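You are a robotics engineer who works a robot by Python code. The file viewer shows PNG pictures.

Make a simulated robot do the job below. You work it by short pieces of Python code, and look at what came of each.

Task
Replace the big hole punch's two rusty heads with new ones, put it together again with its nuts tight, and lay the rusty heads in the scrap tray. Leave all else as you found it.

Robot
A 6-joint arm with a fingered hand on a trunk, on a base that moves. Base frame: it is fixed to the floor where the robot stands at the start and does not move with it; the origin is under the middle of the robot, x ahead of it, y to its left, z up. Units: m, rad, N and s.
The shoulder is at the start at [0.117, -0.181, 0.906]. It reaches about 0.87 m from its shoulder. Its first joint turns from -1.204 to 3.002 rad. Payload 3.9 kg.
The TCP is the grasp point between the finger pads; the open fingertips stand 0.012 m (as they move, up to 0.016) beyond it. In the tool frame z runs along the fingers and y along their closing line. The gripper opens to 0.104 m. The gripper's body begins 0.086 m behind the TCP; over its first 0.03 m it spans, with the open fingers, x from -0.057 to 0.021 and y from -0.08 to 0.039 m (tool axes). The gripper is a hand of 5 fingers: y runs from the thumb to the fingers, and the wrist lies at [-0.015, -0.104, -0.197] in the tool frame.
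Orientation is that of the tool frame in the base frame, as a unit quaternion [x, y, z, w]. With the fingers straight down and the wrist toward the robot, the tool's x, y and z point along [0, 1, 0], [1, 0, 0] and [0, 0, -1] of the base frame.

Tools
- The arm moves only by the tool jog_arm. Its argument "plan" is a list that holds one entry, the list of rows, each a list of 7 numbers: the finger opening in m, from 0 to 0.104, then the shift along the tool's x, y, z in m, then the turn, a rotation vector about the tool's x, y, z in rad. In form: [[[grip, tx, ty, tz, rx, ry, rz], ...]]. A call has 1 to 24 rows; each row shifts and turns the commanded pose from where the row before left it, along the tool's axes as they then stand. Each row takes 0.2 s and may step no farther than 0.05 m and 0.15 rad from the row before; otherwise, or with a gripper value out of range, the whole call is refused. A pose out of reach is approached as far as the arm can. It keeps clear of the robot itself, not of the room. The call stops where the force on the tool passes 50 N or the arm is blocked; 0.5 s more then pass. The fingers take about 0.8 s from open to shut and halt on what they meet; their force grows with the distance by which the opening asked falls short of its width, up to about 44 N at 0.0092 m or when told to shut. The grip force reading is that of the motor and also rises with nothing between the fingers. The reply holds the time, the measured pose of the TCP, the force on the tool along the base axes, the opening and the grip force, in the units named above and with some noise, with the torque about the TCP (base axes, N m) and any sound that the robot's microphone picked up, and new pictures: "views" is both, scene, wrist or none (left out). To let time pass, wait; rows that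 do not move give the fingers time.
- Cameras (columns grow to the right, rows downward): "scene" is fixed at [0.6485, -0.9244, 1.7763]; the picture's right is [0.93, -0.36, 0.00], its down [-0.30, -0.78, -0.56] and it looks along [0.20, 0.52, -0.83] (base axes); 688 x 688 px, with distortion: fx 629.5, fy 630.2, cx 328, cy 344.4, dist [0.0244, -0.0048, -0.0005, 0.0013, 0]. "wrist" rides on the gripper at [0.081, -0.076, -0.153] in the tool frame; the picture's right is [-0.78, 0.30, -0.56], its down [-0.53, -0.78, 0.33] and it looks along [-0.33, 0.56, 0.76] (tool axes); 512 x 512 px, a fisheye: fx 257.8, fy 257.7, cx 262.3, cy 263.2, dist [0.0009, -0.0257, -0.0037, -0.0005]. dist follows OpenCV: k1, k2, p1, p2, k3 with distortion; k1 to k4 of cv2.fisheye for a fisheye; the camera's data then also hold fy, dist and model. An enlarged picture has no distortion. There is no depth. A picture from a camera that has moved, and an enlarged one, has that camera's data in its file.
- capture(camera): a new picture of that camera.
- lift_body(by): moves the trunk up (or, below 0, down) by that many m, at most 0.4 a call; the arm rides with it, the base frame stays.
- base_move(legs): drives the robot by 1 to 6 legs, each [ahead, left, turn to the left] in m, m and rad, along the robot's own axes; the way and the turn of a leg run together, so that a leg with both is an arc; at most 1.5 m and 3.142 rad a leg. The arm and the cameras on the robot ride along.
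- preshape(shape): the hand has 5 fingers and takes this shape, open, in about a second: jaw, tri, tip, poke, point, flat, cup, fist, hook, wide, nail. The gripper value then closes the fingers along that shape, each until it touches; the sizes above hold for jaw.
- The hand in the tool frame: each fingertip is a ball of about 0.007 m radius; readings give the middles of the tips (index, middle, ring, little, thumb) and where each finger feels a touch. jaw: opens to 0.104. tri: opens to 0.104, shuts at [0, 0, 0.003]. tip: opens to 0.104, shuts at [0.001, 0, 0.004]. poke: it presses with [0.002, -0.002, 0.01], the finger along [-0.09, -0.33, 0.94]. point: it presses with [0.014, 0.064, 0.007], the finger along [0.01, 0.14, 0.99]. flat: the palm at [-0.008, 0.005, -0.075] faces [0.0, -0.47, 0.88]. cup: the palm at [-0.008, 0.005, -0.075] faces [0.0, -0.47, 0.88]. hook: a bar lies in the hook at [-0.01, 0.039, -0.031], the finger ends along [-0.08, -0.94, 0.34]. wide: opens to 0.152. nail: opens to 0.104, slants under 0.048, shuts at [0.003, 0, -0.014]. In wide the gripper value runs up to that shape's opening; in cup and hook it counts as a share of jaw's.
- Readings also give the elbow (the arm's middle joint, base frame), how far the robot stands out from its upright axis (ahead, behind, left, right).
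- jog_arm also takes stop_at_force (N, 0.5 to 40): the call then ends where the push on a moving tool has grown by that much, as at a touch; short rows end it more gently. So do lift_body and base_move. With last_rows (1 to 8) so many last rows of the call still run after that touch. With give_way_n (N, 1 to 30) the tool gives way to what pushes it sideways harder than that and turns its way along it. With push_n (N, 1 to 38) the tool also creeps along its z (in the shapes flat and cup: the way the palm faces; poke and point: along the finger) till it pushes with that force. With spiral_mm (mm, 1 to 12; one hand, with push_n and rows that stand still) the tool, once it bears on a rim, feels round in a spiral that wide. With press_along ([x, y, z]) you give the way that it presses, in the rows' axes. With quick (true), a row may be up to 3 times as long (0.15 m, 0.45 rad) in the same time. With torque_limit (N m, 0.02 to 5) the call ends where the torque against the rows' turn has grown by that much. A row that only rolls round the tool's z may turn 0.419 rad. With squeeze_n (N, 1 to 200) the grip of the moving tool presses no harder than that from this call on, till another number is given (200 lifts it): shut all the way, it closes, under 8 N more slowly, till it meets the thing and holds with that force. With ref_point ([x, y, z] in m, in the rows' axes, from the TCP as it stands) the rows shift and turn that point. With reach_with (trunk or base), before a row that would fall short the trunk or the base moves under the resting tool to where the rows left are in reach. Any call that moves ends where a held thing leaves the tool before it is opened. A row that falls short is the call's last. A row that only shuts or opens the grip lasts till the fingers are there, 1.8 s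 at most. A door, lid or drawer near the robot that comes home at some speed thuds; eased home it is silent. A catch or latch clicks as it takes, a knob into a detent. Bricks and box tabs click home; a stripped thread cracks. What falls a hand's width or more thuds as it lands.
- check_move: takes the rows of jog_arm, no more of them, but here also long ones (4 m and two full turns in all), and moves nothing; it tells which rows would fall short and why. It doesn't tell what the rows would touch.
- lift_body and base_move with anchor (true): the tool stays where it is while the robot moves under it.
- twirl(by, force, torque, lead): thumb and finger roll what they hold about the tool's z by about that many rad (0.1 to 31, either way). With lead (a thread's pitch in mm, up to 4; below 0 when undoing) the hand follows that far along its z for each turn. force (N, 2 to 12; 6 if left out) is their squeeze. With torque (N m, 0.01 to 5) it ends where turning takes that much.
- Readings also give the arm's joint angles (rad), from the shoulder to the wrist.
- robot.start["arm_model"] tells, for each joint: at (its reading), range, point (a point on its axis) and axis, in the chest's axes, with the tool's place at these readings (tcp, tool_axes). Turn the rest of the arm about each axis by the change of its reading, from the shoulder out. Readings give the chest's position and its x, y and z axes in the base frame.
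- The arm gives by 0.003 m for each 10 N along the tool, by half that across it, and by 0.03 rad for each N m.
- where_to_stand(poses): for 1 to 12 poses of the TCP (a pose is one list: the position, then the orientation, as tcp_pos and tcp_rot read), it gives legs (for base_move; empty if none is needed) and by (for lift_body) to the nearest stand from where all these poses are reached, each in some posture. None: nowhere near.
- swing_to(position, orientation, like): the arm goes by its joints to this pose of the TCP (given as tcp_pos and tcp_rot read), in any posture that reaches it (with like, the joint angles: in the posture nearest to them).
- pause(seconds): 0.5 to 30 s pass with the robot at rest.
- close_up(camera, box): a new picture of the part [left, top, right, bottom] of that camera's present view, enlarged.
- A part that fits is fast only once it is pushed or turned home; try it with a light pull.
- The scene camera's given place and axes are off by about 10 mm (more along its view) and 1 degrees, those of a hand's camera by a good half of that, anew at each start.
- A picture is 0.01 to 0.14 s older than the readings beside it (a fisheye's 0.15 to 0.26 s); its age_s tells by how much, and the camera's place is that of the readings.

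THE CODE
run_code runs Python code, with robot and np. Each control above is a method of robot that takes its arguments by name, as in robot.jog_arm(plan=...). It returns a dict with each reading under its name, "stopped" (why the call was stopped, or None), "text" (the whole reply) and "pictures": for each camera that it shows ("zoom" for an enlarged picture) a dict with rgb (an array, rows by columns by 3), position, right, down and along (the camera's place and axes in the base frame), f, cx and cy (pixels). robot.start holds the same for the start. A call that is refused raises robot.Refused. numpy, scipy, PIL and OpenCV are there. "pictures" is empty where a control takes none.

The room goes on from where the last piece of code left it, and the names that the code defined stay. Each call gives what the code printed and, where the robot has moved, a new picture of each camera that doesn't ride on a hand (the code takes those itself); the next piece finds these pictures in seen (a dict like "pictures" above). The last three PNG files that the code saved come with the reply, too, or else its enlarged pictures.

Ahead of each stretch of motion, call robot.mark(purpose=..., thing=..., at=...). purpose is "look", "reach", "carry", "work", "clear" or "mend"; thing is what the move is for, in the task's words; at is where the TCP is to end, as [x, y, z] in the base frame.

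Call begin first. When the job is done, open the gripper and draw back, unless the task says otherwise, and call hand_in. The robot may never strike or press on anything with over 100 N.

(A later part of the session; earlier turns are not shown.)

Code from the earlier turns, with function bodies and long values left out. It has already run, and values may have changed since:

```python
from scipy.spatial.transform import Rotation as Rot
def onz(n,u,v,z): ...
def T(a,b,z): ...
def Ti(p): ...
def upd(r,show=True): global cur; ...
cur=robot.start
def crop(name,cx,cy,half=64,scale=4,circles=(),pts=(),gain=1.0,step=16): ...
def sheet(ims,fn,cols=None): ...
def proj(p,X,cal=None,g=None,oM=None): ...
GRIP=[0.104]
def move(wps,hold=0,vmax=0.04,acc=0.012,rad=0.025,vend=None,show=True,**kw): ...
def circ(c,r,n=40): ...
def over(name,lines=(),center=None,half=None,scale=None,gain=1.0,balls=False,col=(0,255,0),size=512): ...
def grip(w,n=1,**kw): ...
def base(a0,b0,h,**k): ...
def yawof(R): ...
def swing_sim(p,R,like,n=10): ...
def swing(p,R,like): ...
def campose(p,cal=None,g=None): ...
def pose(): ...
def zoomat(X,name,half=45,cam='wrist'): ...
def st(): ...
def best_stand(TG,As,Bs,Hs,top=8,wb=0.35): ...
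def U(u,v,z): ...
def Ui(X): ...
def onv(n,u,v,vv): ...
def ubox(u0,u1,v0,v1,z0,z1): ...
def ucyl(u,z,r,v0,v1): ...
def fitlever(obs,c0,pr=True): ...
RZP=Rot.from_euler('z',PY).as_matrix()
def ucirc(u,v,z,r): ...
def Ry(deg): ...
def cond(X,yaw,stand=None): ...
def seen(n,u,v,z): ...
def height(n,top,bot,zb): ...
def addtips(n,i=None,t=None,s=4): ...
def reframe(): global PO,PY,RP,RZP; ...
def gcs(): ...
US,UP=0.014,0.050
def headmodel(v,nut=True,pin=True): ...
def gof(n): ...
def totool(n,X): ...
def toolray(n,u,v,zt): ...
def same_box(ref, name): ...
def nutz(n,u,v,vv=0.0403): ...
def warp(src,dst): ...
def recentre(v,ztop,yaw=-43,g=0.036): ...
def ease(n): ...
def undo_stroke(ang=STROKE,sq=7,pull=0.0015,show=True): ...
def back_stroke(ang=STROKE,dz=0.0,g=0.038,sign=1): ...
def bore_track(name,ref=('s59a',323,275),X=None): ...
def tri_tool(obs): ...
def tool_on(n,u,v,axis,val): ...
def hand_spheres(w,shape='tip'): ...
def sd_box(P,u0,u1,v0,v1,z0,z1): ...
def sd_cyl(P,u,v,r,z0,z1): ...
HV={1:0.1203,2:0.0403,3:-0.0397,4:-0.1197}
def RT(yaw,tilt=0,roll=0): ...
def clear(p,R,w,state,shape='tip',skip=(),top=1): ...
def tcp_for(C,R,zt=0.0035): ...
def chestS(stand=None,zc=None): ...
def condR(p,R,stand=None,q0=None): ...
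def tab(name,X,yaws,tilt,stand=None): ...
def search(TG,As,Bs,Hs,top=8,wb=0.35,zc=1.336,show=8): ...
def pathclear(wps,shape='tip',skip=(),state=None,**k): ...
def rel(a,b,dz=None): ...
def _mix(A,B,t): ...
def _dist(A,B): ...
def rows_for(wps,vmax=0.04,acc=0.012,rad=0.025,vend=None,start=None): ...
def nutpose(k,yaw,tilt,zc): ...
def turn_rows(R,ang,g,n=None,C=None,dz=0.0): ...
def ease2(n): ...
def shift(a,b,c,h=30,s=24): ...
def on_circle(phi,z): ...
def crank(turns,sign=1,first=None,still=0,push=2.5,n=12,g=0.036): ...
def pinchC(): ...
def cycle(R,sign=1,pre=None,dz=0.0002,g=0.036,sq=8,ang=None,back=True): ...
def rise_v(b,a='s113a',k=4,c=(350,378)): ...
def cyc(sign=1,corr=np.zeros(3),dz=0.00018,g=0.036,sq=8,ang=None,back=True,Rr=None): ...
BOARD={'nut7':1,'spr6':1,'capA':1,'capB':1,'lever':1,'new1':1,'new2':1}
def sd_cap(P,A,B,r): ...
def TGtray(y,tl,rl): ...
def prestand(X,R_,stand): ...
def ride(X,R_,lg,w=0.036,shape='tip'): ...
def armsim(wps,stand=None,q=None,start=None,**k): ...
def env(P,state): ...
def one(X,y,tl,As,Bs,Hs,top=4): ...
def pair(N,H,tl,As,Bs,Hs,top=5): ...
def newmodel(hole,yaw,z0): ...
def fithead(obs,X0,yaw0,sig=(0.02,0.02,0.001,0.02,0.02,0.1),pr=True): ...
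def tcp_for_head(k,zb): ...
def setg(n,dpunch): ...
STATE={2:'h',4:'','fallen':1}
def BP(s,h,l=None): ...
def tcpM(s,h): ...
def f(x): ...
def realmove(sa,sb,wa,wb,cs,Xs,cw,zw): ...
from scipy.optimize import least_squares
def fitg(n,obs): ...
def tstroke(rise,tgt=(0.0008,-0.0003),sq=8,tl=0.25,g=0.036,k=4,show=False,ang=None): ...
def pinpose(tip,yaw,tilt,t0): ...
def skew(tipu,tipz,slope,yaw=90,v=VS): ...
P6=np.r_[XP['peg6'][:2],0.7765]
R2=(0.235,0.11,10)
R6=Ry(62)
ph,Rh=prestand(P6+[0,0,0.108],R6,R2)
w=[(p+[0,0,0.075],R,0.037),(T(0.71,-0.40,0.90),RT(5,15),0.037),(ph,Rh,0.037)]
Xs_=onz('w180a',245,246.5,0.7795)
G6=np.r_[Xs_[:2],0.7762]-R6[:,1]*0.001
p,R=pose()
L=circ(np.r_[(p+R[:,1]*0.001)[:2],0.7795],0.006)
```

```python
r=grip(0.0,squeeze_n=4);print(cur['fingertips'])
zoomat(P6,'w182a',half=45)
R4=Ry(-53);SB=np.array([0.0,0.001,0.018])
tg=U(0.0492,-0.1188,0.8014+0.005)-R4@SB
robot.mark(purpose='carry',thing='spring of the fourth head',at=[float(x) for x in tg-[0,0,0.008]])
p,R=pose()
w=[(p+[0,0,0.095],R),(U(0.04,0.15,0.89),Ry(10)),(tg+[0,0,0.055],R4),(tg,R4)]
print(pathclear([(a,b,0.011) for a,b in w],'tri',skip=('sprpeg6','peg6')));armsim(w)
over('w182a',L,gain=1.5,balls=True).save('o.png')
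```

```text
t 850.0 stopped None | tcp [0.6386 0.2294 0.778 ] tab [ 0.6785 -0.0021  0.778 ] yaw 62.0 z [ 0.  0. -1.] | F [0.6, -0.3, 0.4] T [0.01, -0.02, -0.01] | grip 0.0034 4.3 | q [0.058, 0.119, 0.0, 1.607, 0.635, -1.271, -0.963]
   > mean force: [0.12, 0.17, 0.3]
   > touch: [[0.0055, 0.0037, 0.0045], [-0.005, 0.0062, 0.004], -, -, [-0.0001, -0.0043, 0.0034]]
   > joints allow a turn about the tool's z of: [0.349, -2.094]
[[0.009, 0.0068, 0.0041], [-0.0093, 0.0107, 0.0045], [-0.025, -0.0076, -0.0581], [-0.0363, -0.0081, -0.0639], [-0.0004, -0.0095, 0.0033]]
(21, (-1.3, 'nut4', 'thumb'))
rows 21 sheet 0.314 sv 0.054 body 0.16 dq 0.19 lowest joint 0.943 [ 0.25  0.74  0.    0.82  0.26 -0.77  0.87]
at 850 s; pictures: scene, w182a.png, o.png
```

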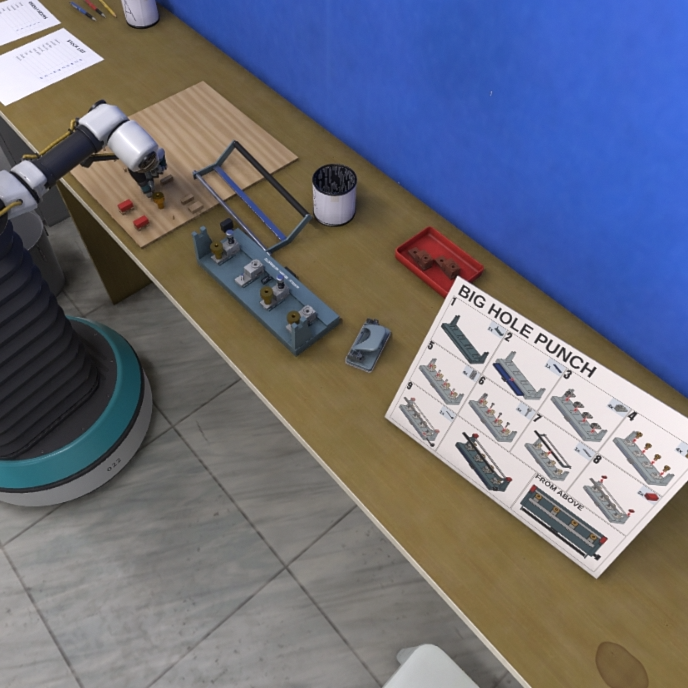

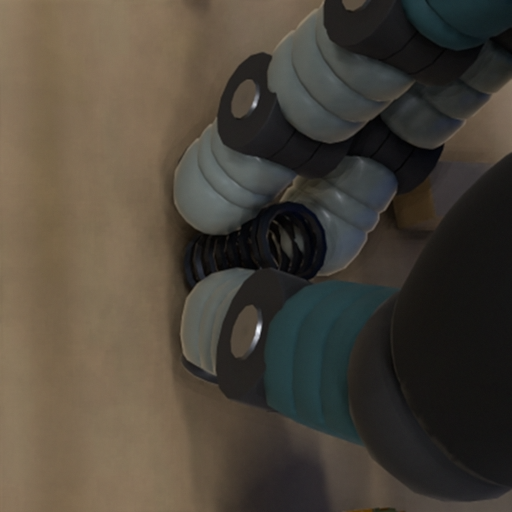

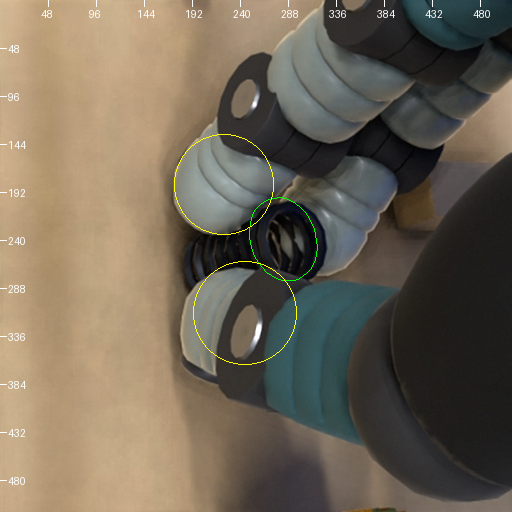

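```python
def pathclear(wps,shape='tip',skip=(),state=None,**k):
    rows=rows_for(wps,**k);p,R=pose() if 'start' not in k else k['start'];out=[]
    for r in rows:
        for h in (0.5,1):
            p1=p+R@np.array(r[1:4])*h;R1=R@Rot.from_rotvec(np.array(r[4:])*h).as_matrix()
            out.append(clear(p1,R1,r[0],state or STATE,shape,skip))
        p,R=p1,R1
    return len(rows),min(out)
GRIP[0]=0.006
print(pathclear([(a,b,0.006) for a,b in w],'tri',skip=('sprpeg6','peg6')));GRIP[0]=0.0
r=move(w,hold=2,vmax=0.036,acc=0.006);BOARD['spr6']=0;st();print(cur['fingertips'])
zoomat(U(UP,HV[4],0.81),'w183a',half=45);zoomat(U(UP,HV[4],0.81),'s183a',half=30,cam='scene')
p,R=pose();L=circ(p+R@SB,0.006)+ucirc(0.0492,-0.1188,0.8014,0.008)
sheet([over('w183a',L,gain=1.5,center=U(UP,HV[4],0.81),half=128,scale=3),over('s183a',L,gain=1.5,center=U(UP,HV[4],0.81),half=128,scale=3)],'o.png')
```

```text
(21, (9.4, 'nutpeg7', 'thumb'))
t 855.9 stopped None | tcp [ 0.8551 -0.2336  0.84  ] tab [ 0.7242 -0.5112  0.84  ] yaw -53.0 z [-0.001  0.002 -1.   ] | F [-1.0, 0.4, 0.5] T [-0.02, 0.0, 0.02] | grip 0.0029 3.8 | q [0.169, 0.789, 0.0, 0.969, 0.288, -0.85, 0.925]
   > touch: [[0.005, 0.0035, 0.0037], [-0.0049, 0.0052, 0.0041], -, -, [0.0002, -0.0049, 0.0031]]
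   > joints allow a turn about the tool's z of: [0.698, -0.698]
t 856.7 stopped None | tcp [ 0.8559 -0.2312  0.8218] tab [ 0.7258 -0.5092  0.8218] yaw -53.1 z [-0.003  0.001 -1.   ] | F [-0.9, -0.4, 0.3] T [0.0, 0.0, 0.04] | grip 0.0029 4.3 | q [0.216, 0.75, 0.0, 0.873, 0.255, -0.792, 0.899]
   > mean force: [-0.06, -0.42, -0.28]
   > touch: [[0.005, 0.0036, 0.0047], [-0.0052, 0.0045, 0.0034], -, -, [0.0013, -0.0044, 0.0032]]
   > joints allow a turn about the tool's z of: [0.698, -0.524]
pose [ 0.7251 -0.509   0.8223] yaw -53.13 z [-0.0034  0.0028 -1.    ] d [-1.1 -1.2  1.5] tips [[0.009, 0.0068, 0.0041], [0.0008, -0.0112, 0.0028]]
[[0.009, 0.0068, 0.0041], [-0.0094, 0.0099, 0.0037], [-0.0246, -0.0063, -0.0616], [-0.037, -0.0073, -0.0678], [0.0008, -0.0112, 0.0028]]
at 857 s; pictures: scene, w183a.png, s183a.png, o.png
```

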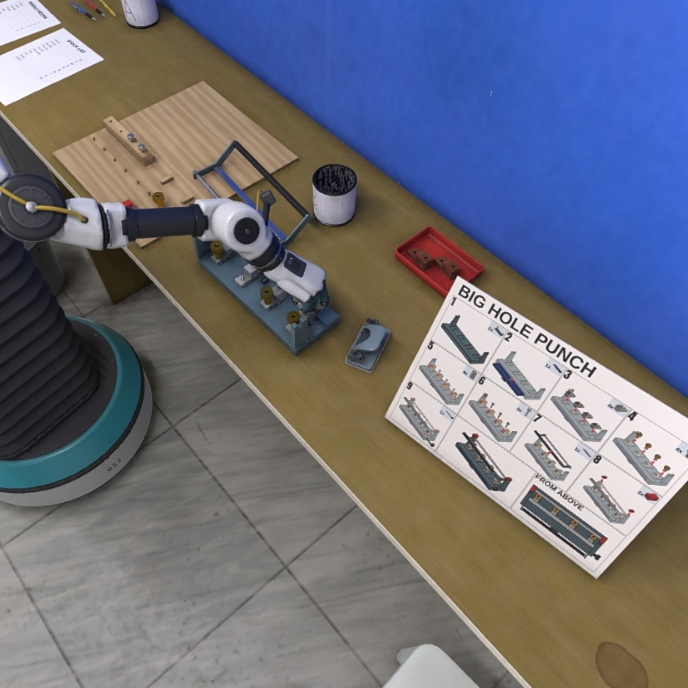

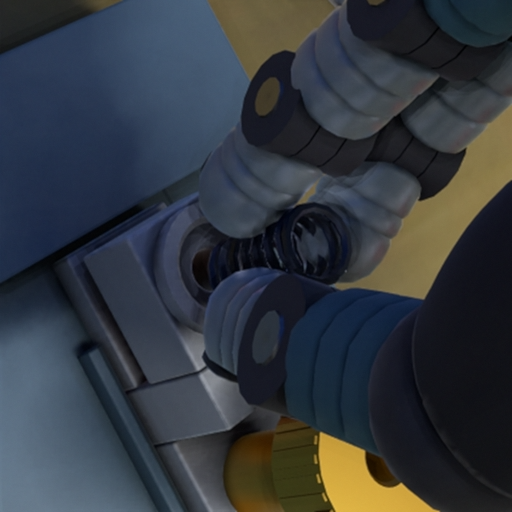

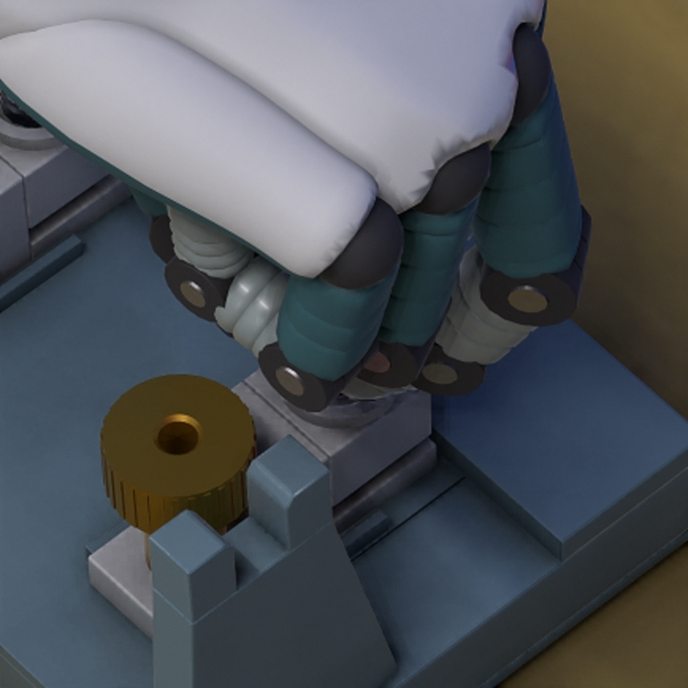

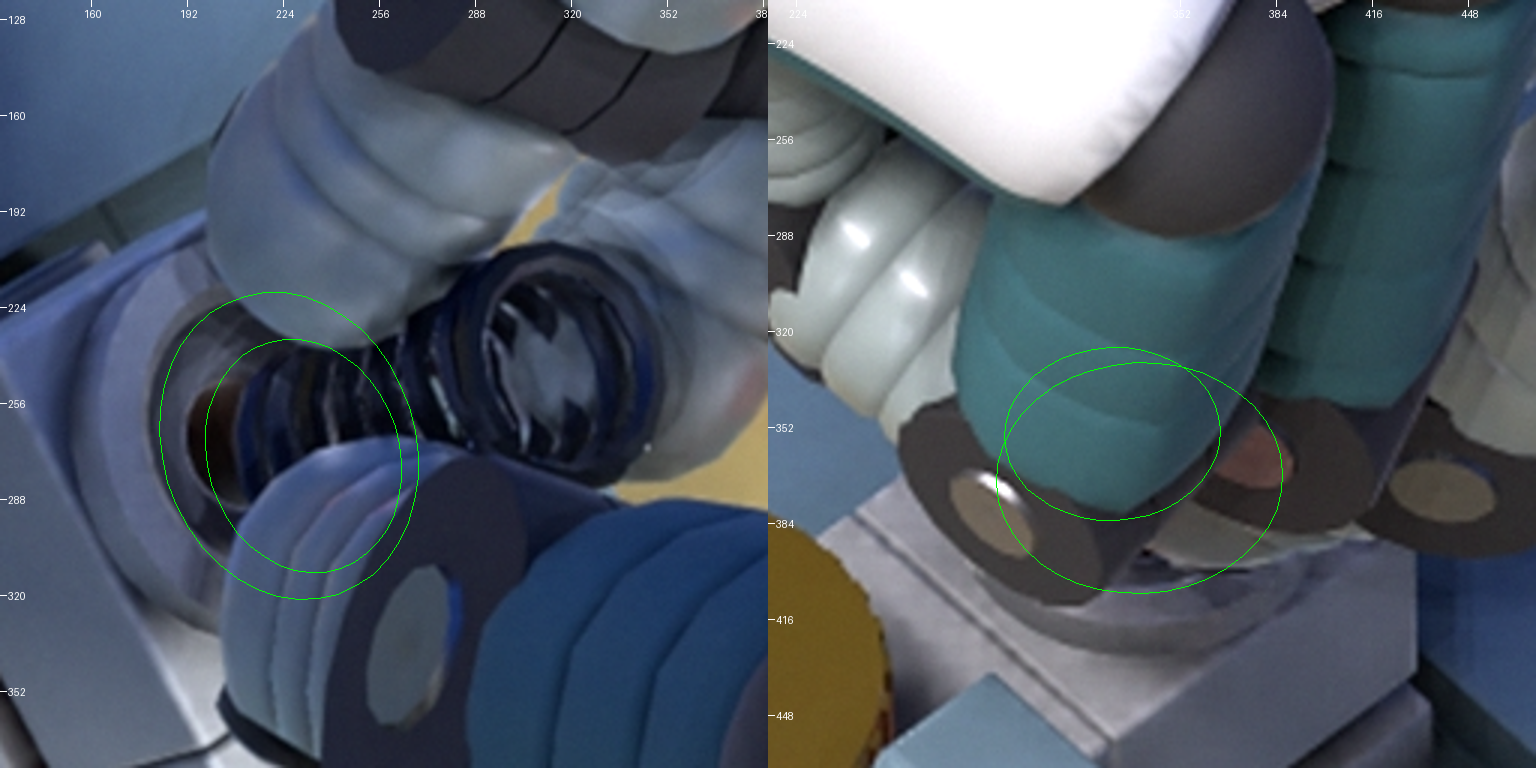

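```python
print('top',toolray('w183a',314,243,-0.002).round(4),'bot',toolray('w183a',241,271,0.018).round(4),'at peg: top',toolray('w182a',291,243,-0.002).round(4),'bot',toolray('w182a',214,269,0.018).round(4))
rg=Ui(onz('s179a',*[float(x) for x in proj('s179a',U(0.0492,-0.1188,0.8014))[0]],0.8014))
fitg('w183a',[(U(0.0492,-0.1188,0.8014),221.5,267.5),(U(0.014,-0.1194,0.8158),382,467)])
for zb in (0.803,0.8045,0.806):
    print(zb,Ui(onz('w183a',241,271,zb)).round(4),Ui(onz('w183a',314,243,zb+0.02)).round(4))
sheet([over('w183a',ucirc(0.0492,-0.1188,0.8014,0.008)+ucirc(0.0492,-0.1188,0.8014,0.0104)+ucirc(0.014,-0.1194,0.8158,0.013)+headmodel(-0.1191,False,False)[2:],gain=1.8,center=(256,320),half=192,scale=2),over('s179a',ucirc(0.0492,-0.1188,0.8014,0.008)+ucirc(0.0492,-0.1188,0.8014,0.0104),center=U(0.049,-0.119,0.8),half=96,scale=4)],'o.png')
```

```text
top [-0.001   0.0019 -0.002 ] bot [-0.0015  0.0022  0.018 ] at peg: top [-0.0013  0.001  -0.002 ] bot [-0.0011  0.0012  0.018 ]
cam shift mm [-0.5 -1.6  0.1] res [-4.1  3.7  3.9 -3.5]
0.803 [ 0.0474 -0.1216  0.803 ] [ 0.0478 -0.1213  0.823 ]
0.8045 [ 0.0476 -0.1206  0.8045] [ 0.048  -0.1201  0.8245]
0.806 [ 0.0479 -0.1195  0.806 ] [ 0.0482 -0.1189  0.826 ]
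at 857 s; pictures: o.png
```

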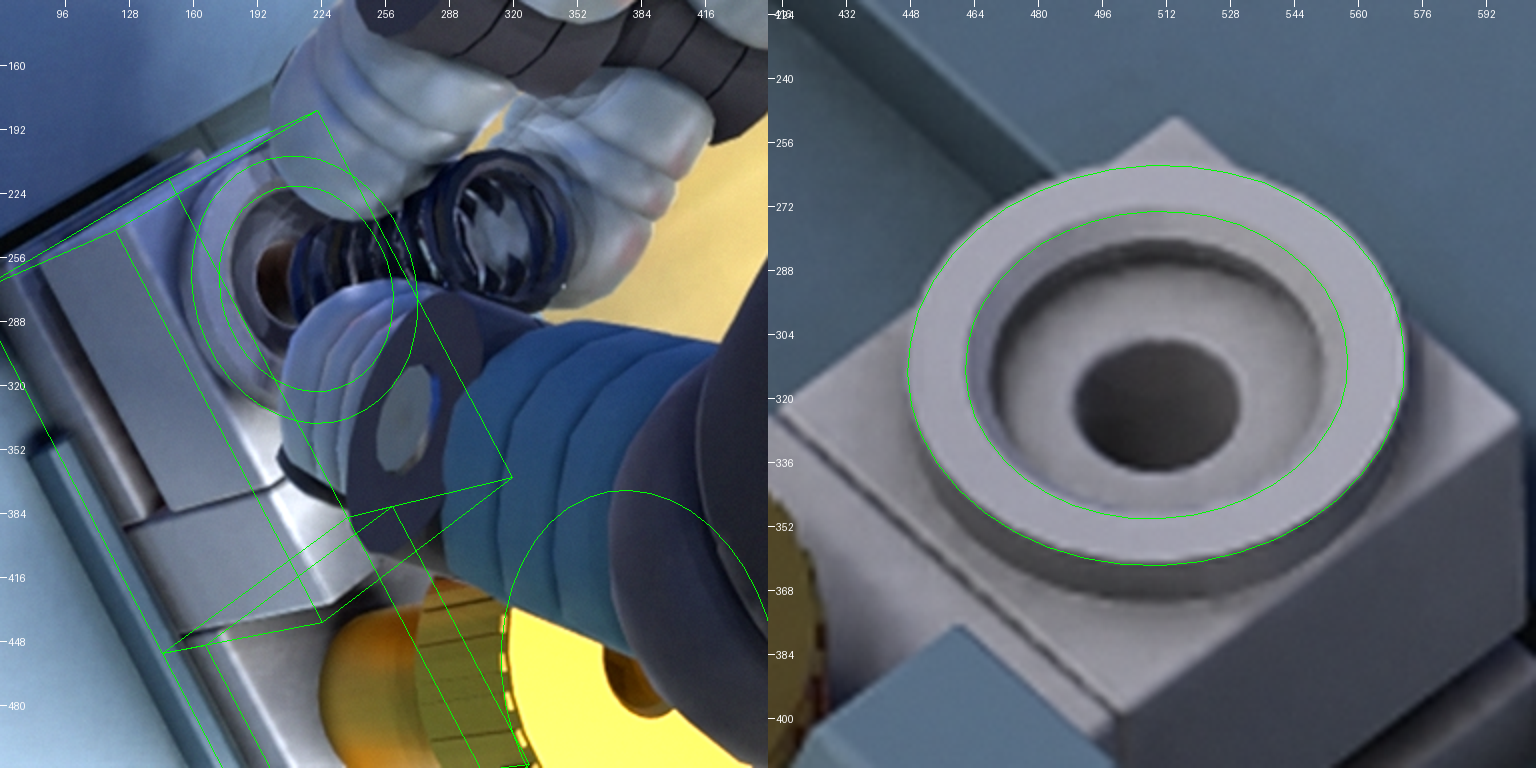

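```python
p,R=pose()
r=move([(p+RZP@np.array([0.002,0.0013,-0.002]),R)],hold=2,vmax=0.003,acc=0.003,stop_at_force=3);st()
zoomat(U(UP,HV[4],0.81),'w184a',half=45);zoomat(U(UP,HV[4],0.81),'s184a',half=30,cam='scene')
x=realmove('s183a','s184a','w183a','w184a',(528,297),onz('s183a',528,297,0.85),(140,385,300,235),0.79)
sheet([crop('w183a',250,270,110,3,gain=2),crop('w184a',250,270,110,3,gain=2)],'o.png')
```

```text
t 857.7 stopped None | tcp [ 0.8572 -0.2303  0.8202] tab [ 0.7273 -0.5088  0.8202] yaw -53.1 z [-0.003  0.001 -1.   ] | F [-0.5, 0.1, -0.2] T [0.04, -0.01, -0.02] | grip 0.003 4.2 | q [0.227, 0.745, 0.0, 0.862, 0.248, -0.789, 0.897]
   > mean force: [-0.13, 0.04, -0.24]
   > touch: [[0.0044, 0.0033, 0.0045], [-0.0051, 0.0062, 0.0036], -, -, [0.0007, -0.0043, 0.0033]]
   > joints allow a turn about the tool's z of: [0.698, -0.524]
pose [ 0.7269 -0.5084  0.8206] yaw -53.11 z [-0.0025  0.0048 -1.    ] d [-0.3 -0.9  1.6] tips [[0.009, 0.0068, 0.0041], [0.0008, -0.0112, 0.0028]]
real move [ 2.21  1.32 -1.81] res [ 0.  -0.6  0.6 -0.2] q 0.98 0.97 0.99
at 858 s; pictures: scene, w184a.png, s184a.png, o.png
```

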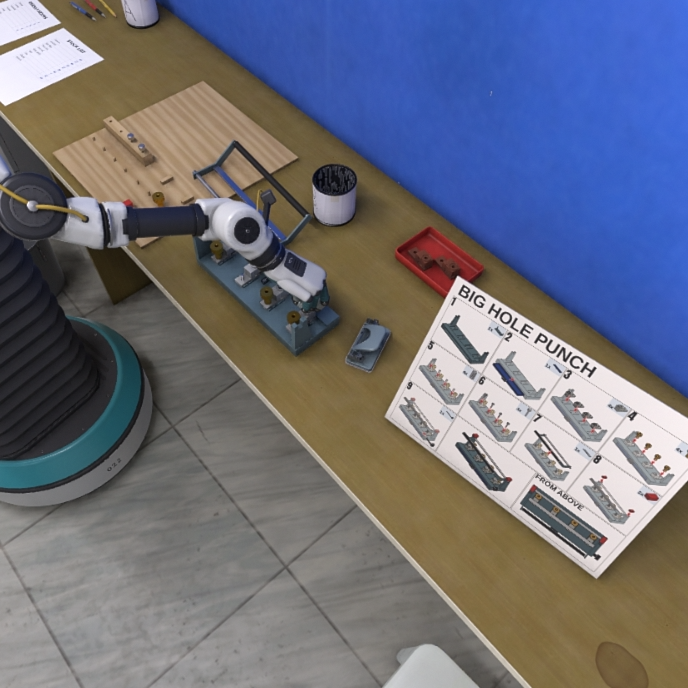

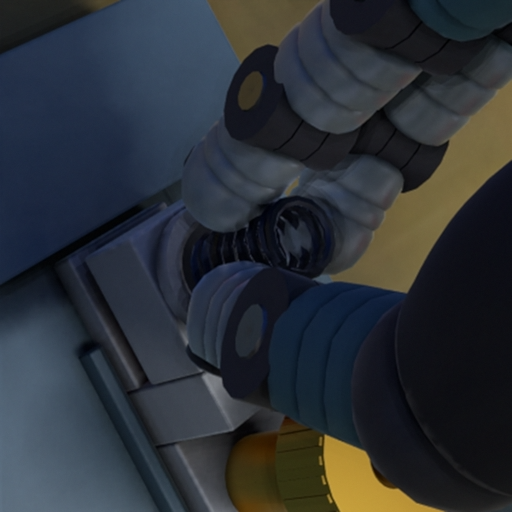

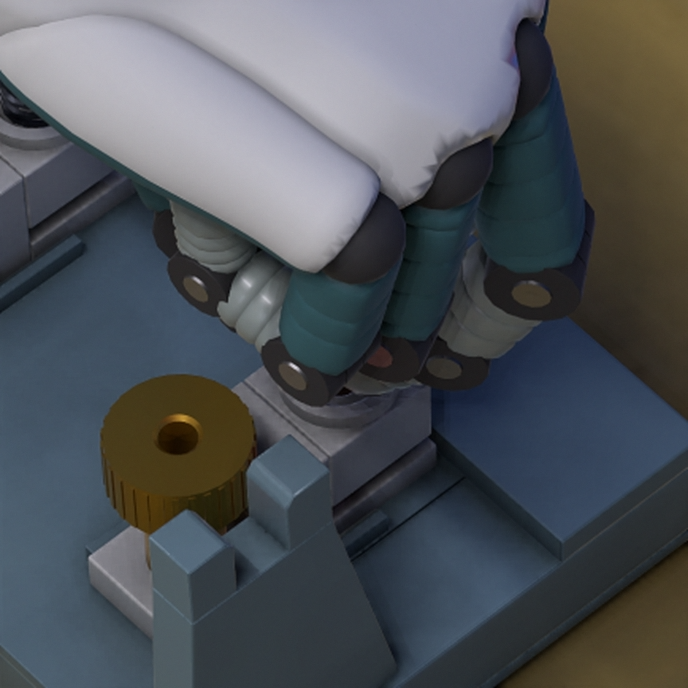

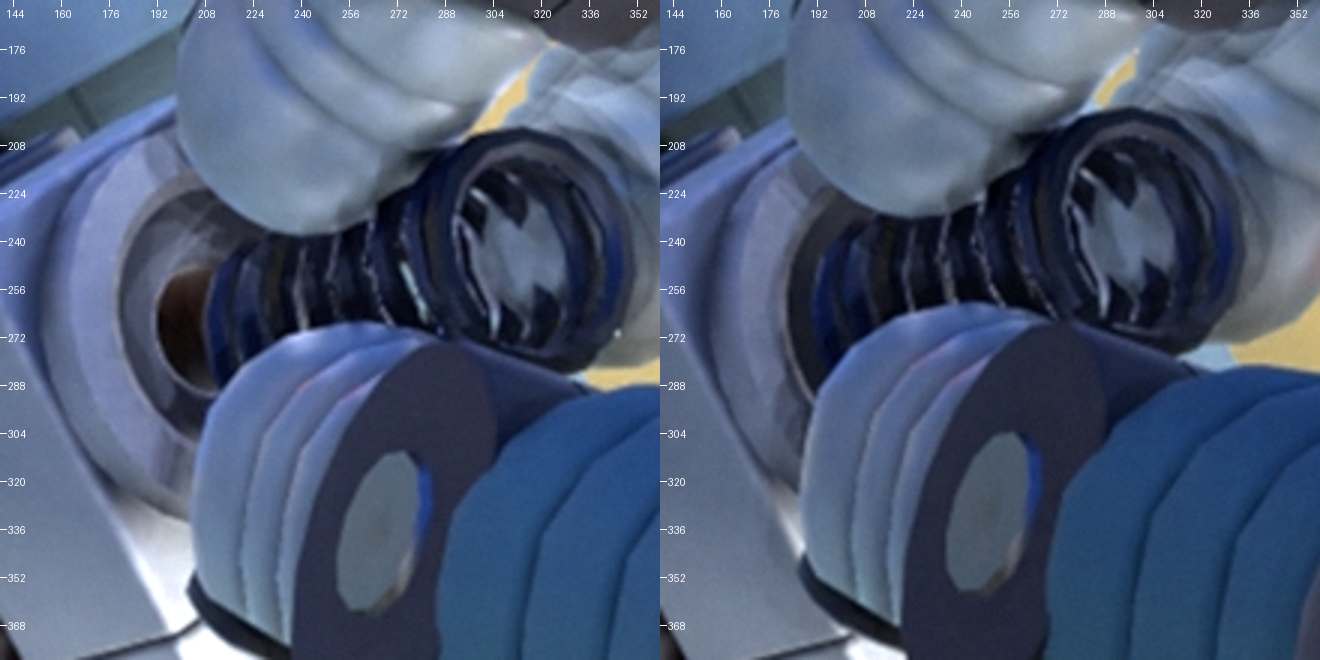

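```python
p,R=pose()
r=move([(p+np.array([0,0,-0.0047]),R)],hold=3,vmax=0.002,acc=0.002,stop_at_force=2.8);st()
zoomat(U(UP,HV[4],0.81),'w185a',half=45);zoomat(U(UP,HV[4],0.81),'s185a',half=30,cam='scene')
x=realmove('s184a','s185a','w184a','w185a',(531,292),onz('s184a',531,292,0.85),(140,385,285,230),0.79)
sheet([crop('w184a',250,270,110,3,gain=2),crop('w185a',250,270,110,3,gain=2)],'o.png')
```

```text
t 859.0 stopped stopped in row 4: the force on the tool changed by as much as was asked; the commanded pose now lies on the row's line, as far along as the tool got | tcp [ 0.8579 -0.2321  0.8189] tab [ 0.7273 -0.5107  0.8189] yaw -53.1 z [-0.003  0.001 -1.   ] | F [-0.5, -0.4, 1.9] T [0.04, 0.0, -0.03] | grip 0.003 4.3 | q [0.237, 0.74, 0.0, 0.841, 0.246, -0.777, 0.89]
   > touch: [[0.0052, 0.0038, 0.0041], [-0.0057, 0.0066, 0.0029], -, -, [0.0012, -0.0038, 0.0044]]
   > joints allow a turn about the tool's z of: [0.524, -0.524]
   > stopped in row 4: the force on the tool changed by as much as was asked; the commanded pose now lies on the row's line, as far along as the tool got
pose [ 0.7266 -0.5106  0.8185] yaw -53.20 z [-0.0016  0.0036 -1.    ] d [-0.  -2.1 -0.4] tips [[0.009, 0.0068, 0.0041], [0.0015, -0.0098, 0.0032]]
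real move [-0.35 -0.95 -2.27] res [-0.   0.9 -1.   0.2] q 0.99 0.89 0.99
at 859 s; pictures: scene, w185a.png, s185a.png, o.png
```

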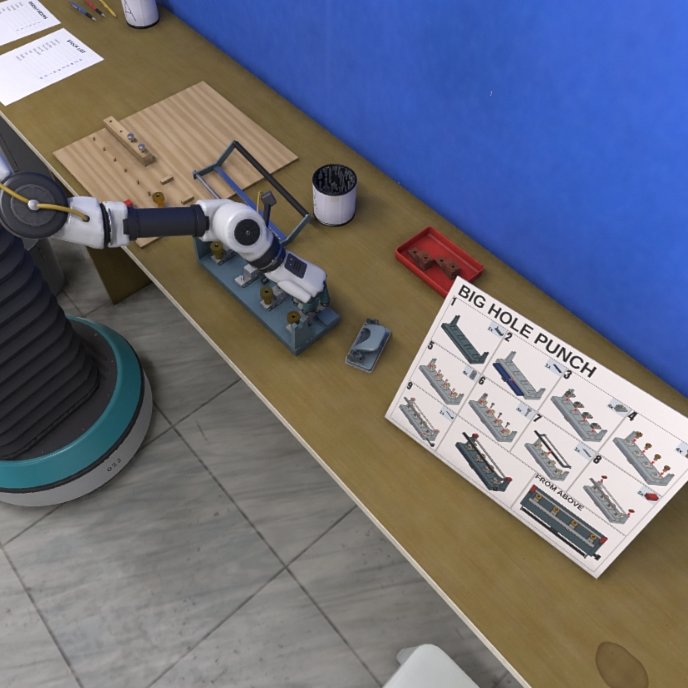

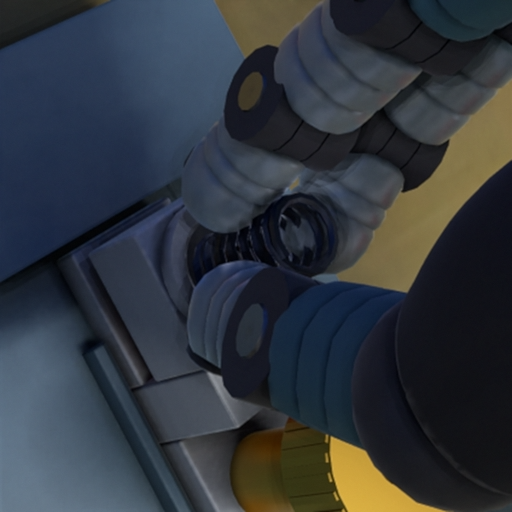

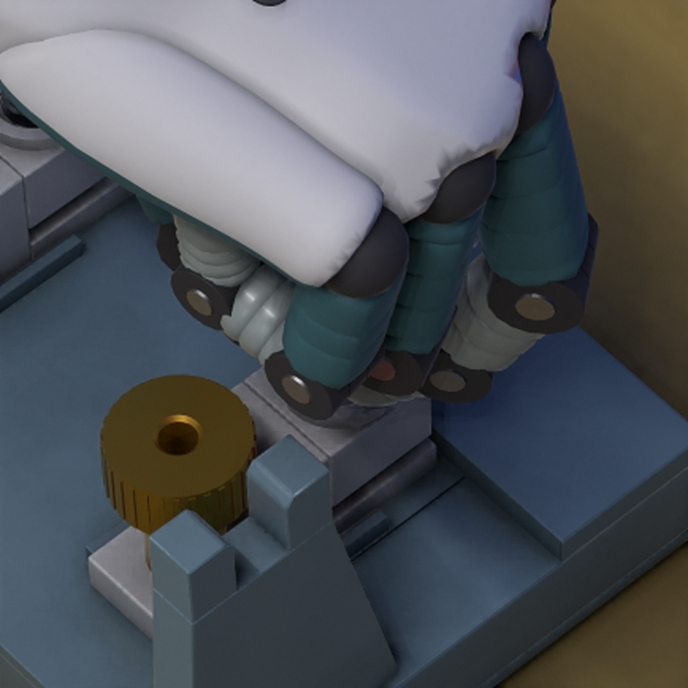

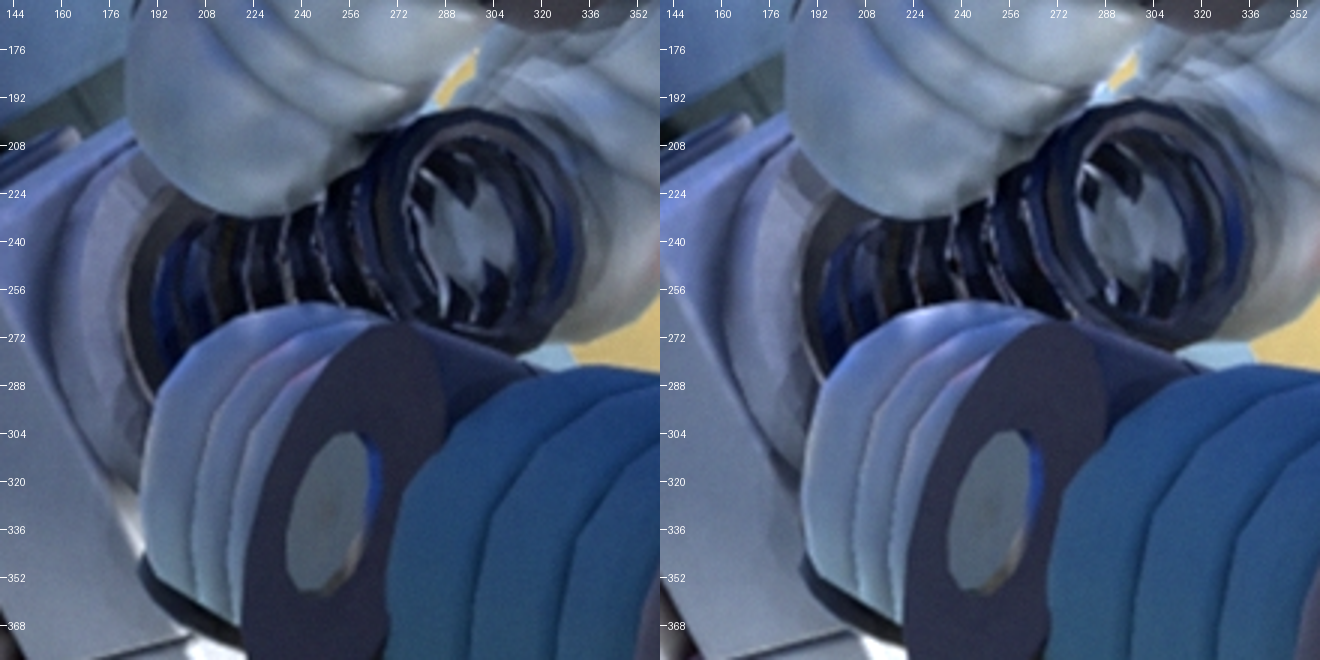

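```python
robot.mark(purpose='clear',thing='spring of the fourth head',at=[float(x) for x in pose()[0]+[0,0,0.065]])
r=grip(0.019)
zoomat(U(UP,HV[4],0.81),'w186a',half=45)
sheet([crop('w185a',250,270,110,3,gain=2),crop('w186a',250,270,110,3,gain=2)],'o.png')
```

```text
t 860.4 stopped None | tcp [ 0.8579 -0.232   0.8185] tab [ 0.7274 -0.5107  0.8185] yaw -53.1 z [-0.003  0.001 -1.   ] | F [-0.2, 0.2, 0.4] T [0.0, -0.03, 0.0] | grip 0.0187 0.1 | q [0.237, 0.738, 0.0, 0.841, 0.244, -0.777, 0.89]
   > mean force: [-0.03, -0.15, 0.37]
   > joints allow a turn about the tool's z of: [0.524, -0.524]
at 860 s; pictures: scene, w186a.png, o.png
```

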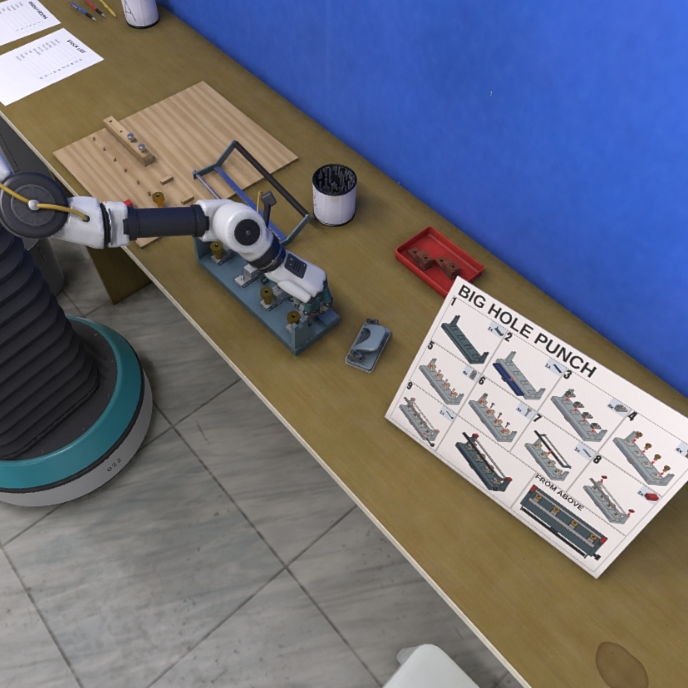

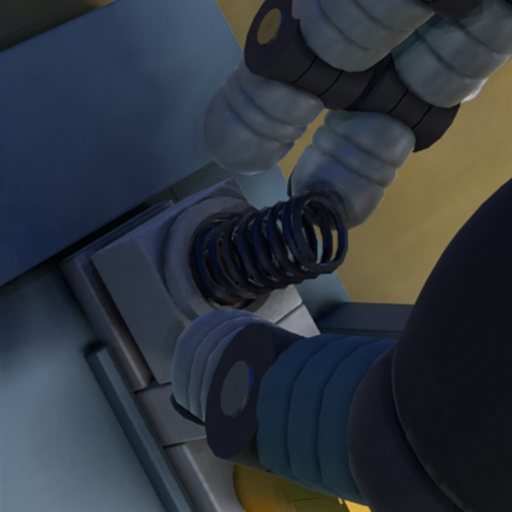

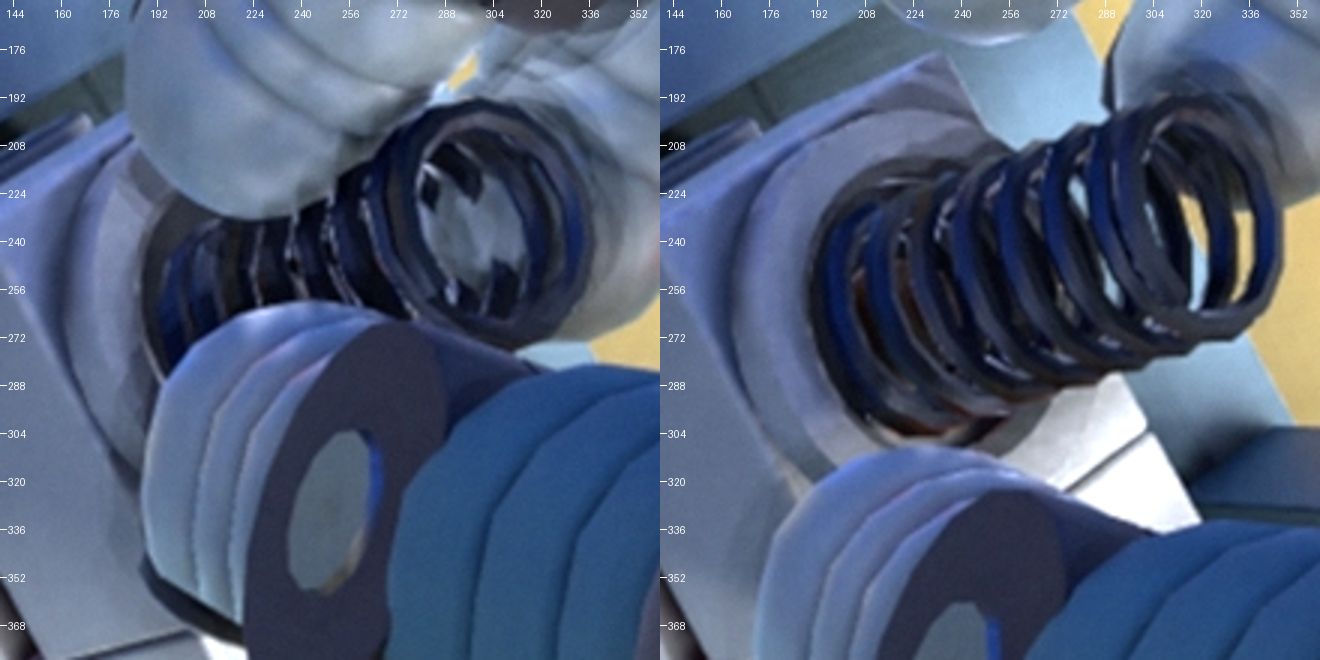

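```python
zoomat(U(UP,HV[4],0.809),'w187a',half=26)
crop('w187a',256,256,256,2,gain=2.4,step=32).save('o.png')
```

```text
at 860 s; pictures: w187a.png, o.png
```

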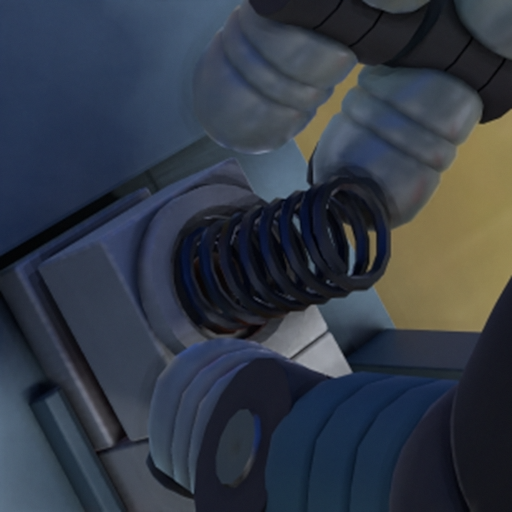

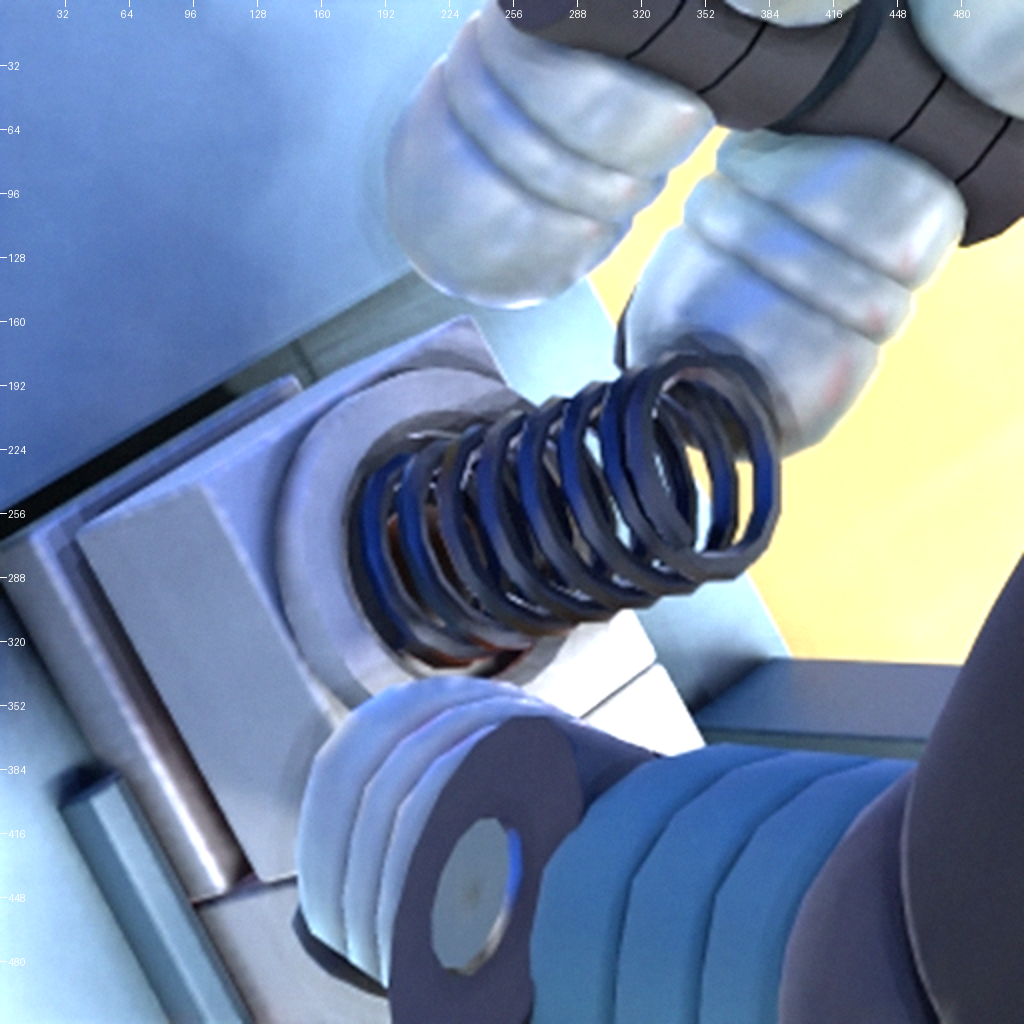

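```python
def circ3(C,ax,r,n=120):
    ax=ax/np.linalg.norm(ax);a=np.cross(ax,[1,0,0.3]);a/=np.linalg.norm(a);b=np.cross(ax,a);t=np.linspace(0,2*np.pi,n)[:,None];return C+r*(np.cos(t)*a+np.sin(t)*b)
def dcurve(n,L,pts):
    uv=proj(n,L);A,B=uv[:-1],uv[1:];o=[]
    for q in pts:
        t=np.clip(((q-A)*(B-A)).sum(1)/((B-A)**2).sum(1),0,1);o.append(np.linalg.norm(A+(B-A)*t[:,None]-q,axis=1).min())
    return np.array(o)
n='w187a';RC=U(0.0492,-0.1188,0.8014);ez=np.array([0,0,1.])
po=np.array([(138.5,265),(160,207),(215,183),(146,310),(160,337),(250,190),(270,338)]);pi_=np.array([(174,262),(190,222),(222,205),(185,308),(212,336)])
def f(x):
    setg(n,x);return np.r_[dcurve(n,circ3(RC,ez,0.0104),po),dcurve(n,circ3(RC,ez,0.008),pi_),x/0.001*[0.2,0.2,1]]
s=least_squares(f,np.array([0,-0.001,0.]),x_scale=1e-3);setg(n,s.x);print(s.x,s.fun.round(1))
pt=np.array([(325,225),(345,181),(385,240),(358,283),(372,200),(336,262),(378,268)]);pb=np.array([(186,262),(196,233),(200,305),(222,323)])
def g(x): 
    ax=RZP@np.array([x[3],x[4],1]);ax/=np.linalg.norm(ax);B=U(*x[:3]);return B,ax
def f(x):
    B,ax=g(x);return np.r_[dcurve(n,circ3(B+ax*x[5],ax,0.0053),pt),dcurve(n,circ3(B,ax,0.0053),pb),(x[2]-0.8005)/0.001,(x[5]-0.0205)/0.001]
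s=least_squares(f,[0.0492,-0.118,0.8005,0,-0.25,0.0205],x_scale=[1e-3]*3+[.05,.05,1e-3]);B,ax=g(s.x);print(s.x.round(4),s.fun.round(1),np.degrees(np.arccos(ax[2])))
top=B+ax*s.x[5];p,R=pose();print('top',Ui(top).round(4),'top in tool',totool(n,top).round(4),'foot',totool(n,B).round(4),cur['fingertips'])
over(n,[circ3(RC,ez,0.0104),circ3(RC,ez,0.008),circ3(B,ax,0.0053),circ3(top,ax,0.0053)],gain=2.2,scale=2).save('o.png')
```

```text
[-0.0006  0.0038  0.0033] [ 5.7  1.5  0.   8.2  9.9  4.4  8.5 11.4 10.1  1.   8.8  3.9 -0.1  0.8  3.3]
[ 0.0494 -0.1178  0.8018 -0.0837 -0.2483  0.0201] [ 1.8  2.4  0.1  3.4  1.7  0.7  2.8  0.6  0.6  0.8  2.2  1.3 -0.4] 14.683943875228412
top [ 0.0477 -0.1226  0.8213] top in tool [-0.0059  0.0061  0.0001] foot [-0.0018  0.0032  0.0195] [[0.0082, 0.0163, 0.0033], [-0.0082, 0.0172, 0.0045], [-0.0244, -0.0052, -0.057], [-0.0355, -0.0079, -0.0616], [-0.0003, -0.0186, 0.0025]]
at 860 s; pictures: o.png
```

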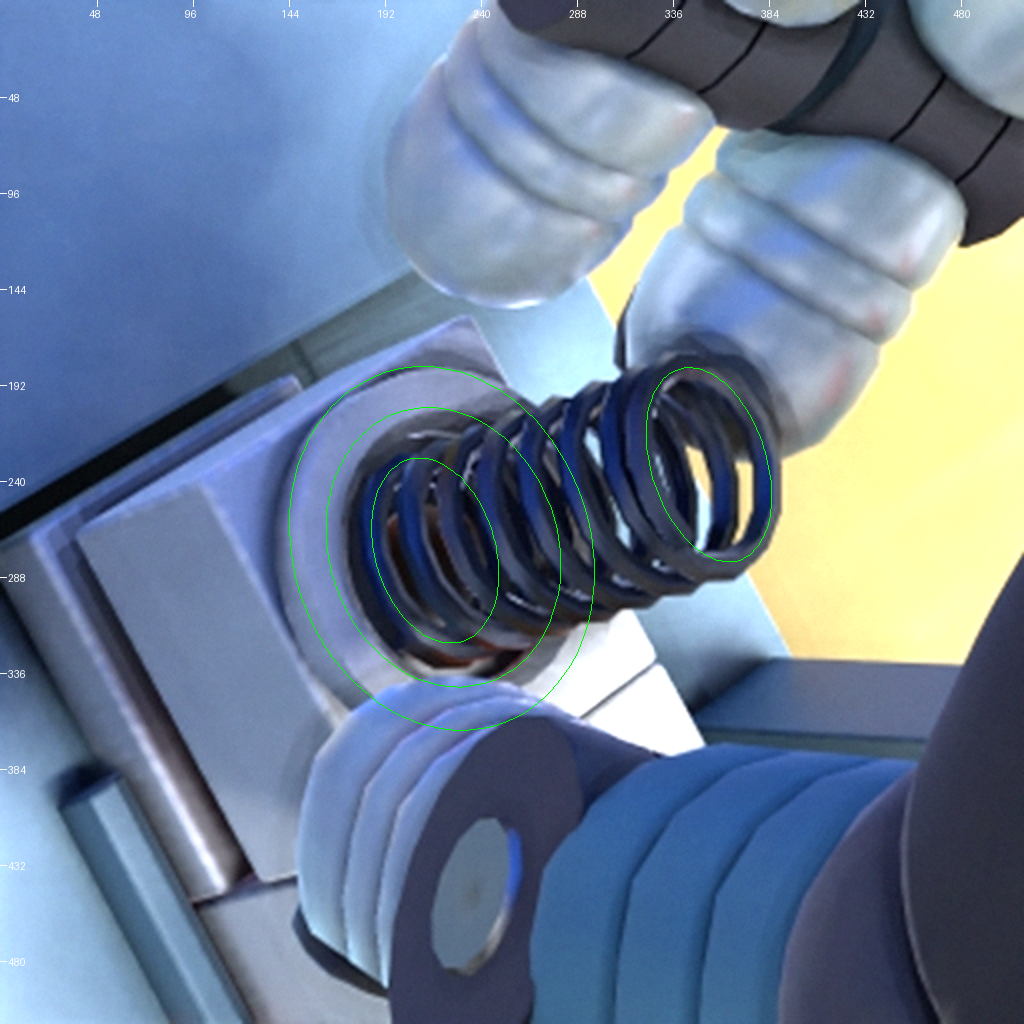

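```python
po=np.array([(215,183),(250,190),(180,193),(270,338),(280,322)]);pi_=np.array([(174,262),(182,232),(200,212),(222,205),(185,308),(212,336),(240,341),(262,330)]);pl=np.array([(138.5,265),(146,310),(146,230)])
def f(x):
    setg(n,x);return np.r_[dcurve(n,circ3(RC,ez,0.0104),po),dcurve(n,circ3(RC,ez,0.008),pi_),dcurve(n,circ3(RC-[0,0,0.0034],ez,0.0104),pl),x/0.001*[0.2,0.2,1]]
s=least_squares(f,np.array([0,0.001,0.]),x_scale=1e-3);setg(n,s.x);print(s.x,s.fun.round(1))
def f(x):
    B,ax=g(x);return np.r_[dcurve(n,circ3(B+ax*x[5],ax,0.0053),pt),dcurve(n,circ3(B,ax,0.0053),pb),(x[2]-0.8003)/0.0003,(x[5]-0.0205)/0.001]
s=least_squares(f,[0.0492,-0.118,0.8005,0,-0.25,0.0205],x_scale=[1e-3]*3+[.05,.05,1e-3]);B,ax=g(s.x);print(s.x.round(4),s.fun.round(1),np.degrees(np.arccos(ax[2])))
top=B+ax*s.x[5];p,R=pose();print('top',Ui(top).round(4),'top in tool',totool(n,top).round(4),'foot',totool(n,B).round(4),'ring',totool(n,RC).round(4))
over(n,[circ3(RC,ez,0.0104),circ3(RC,ez,0.008),circ3(RC-[0,0,0.0034],ez,0.0104),circ3(B,ax,0.0053),circ3(top,ax,0.0053)],gain=2.2,scale=2).save('o.png')
```

```text
[0.0002 0.0087 0.009 ] [0.4 2.3 2.4 7.6 9.7 3.9 5.  4.1 1.9 0.8 2.8 3.3 1.3 1.3 0.7 1.6 0.  1.7 9. ]
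[ 0.0493 -0.1177  0.8005 -0.0772 -0.215   0.0215] [1.8 4.1 0.2 4.6 1.7 0.7 2.1 1.  1.9 1.2 3.5 0.8 1. ] 12.869426375403366
top [ 0.0477 -0.1222  0.8215] top in tool [-0.0092  0.0093  0.0056] foot [-0.0053  0.0066  0.0266] ring [-0.006   0.0075  0.0257]
at 860 s; pictures: o.png
```

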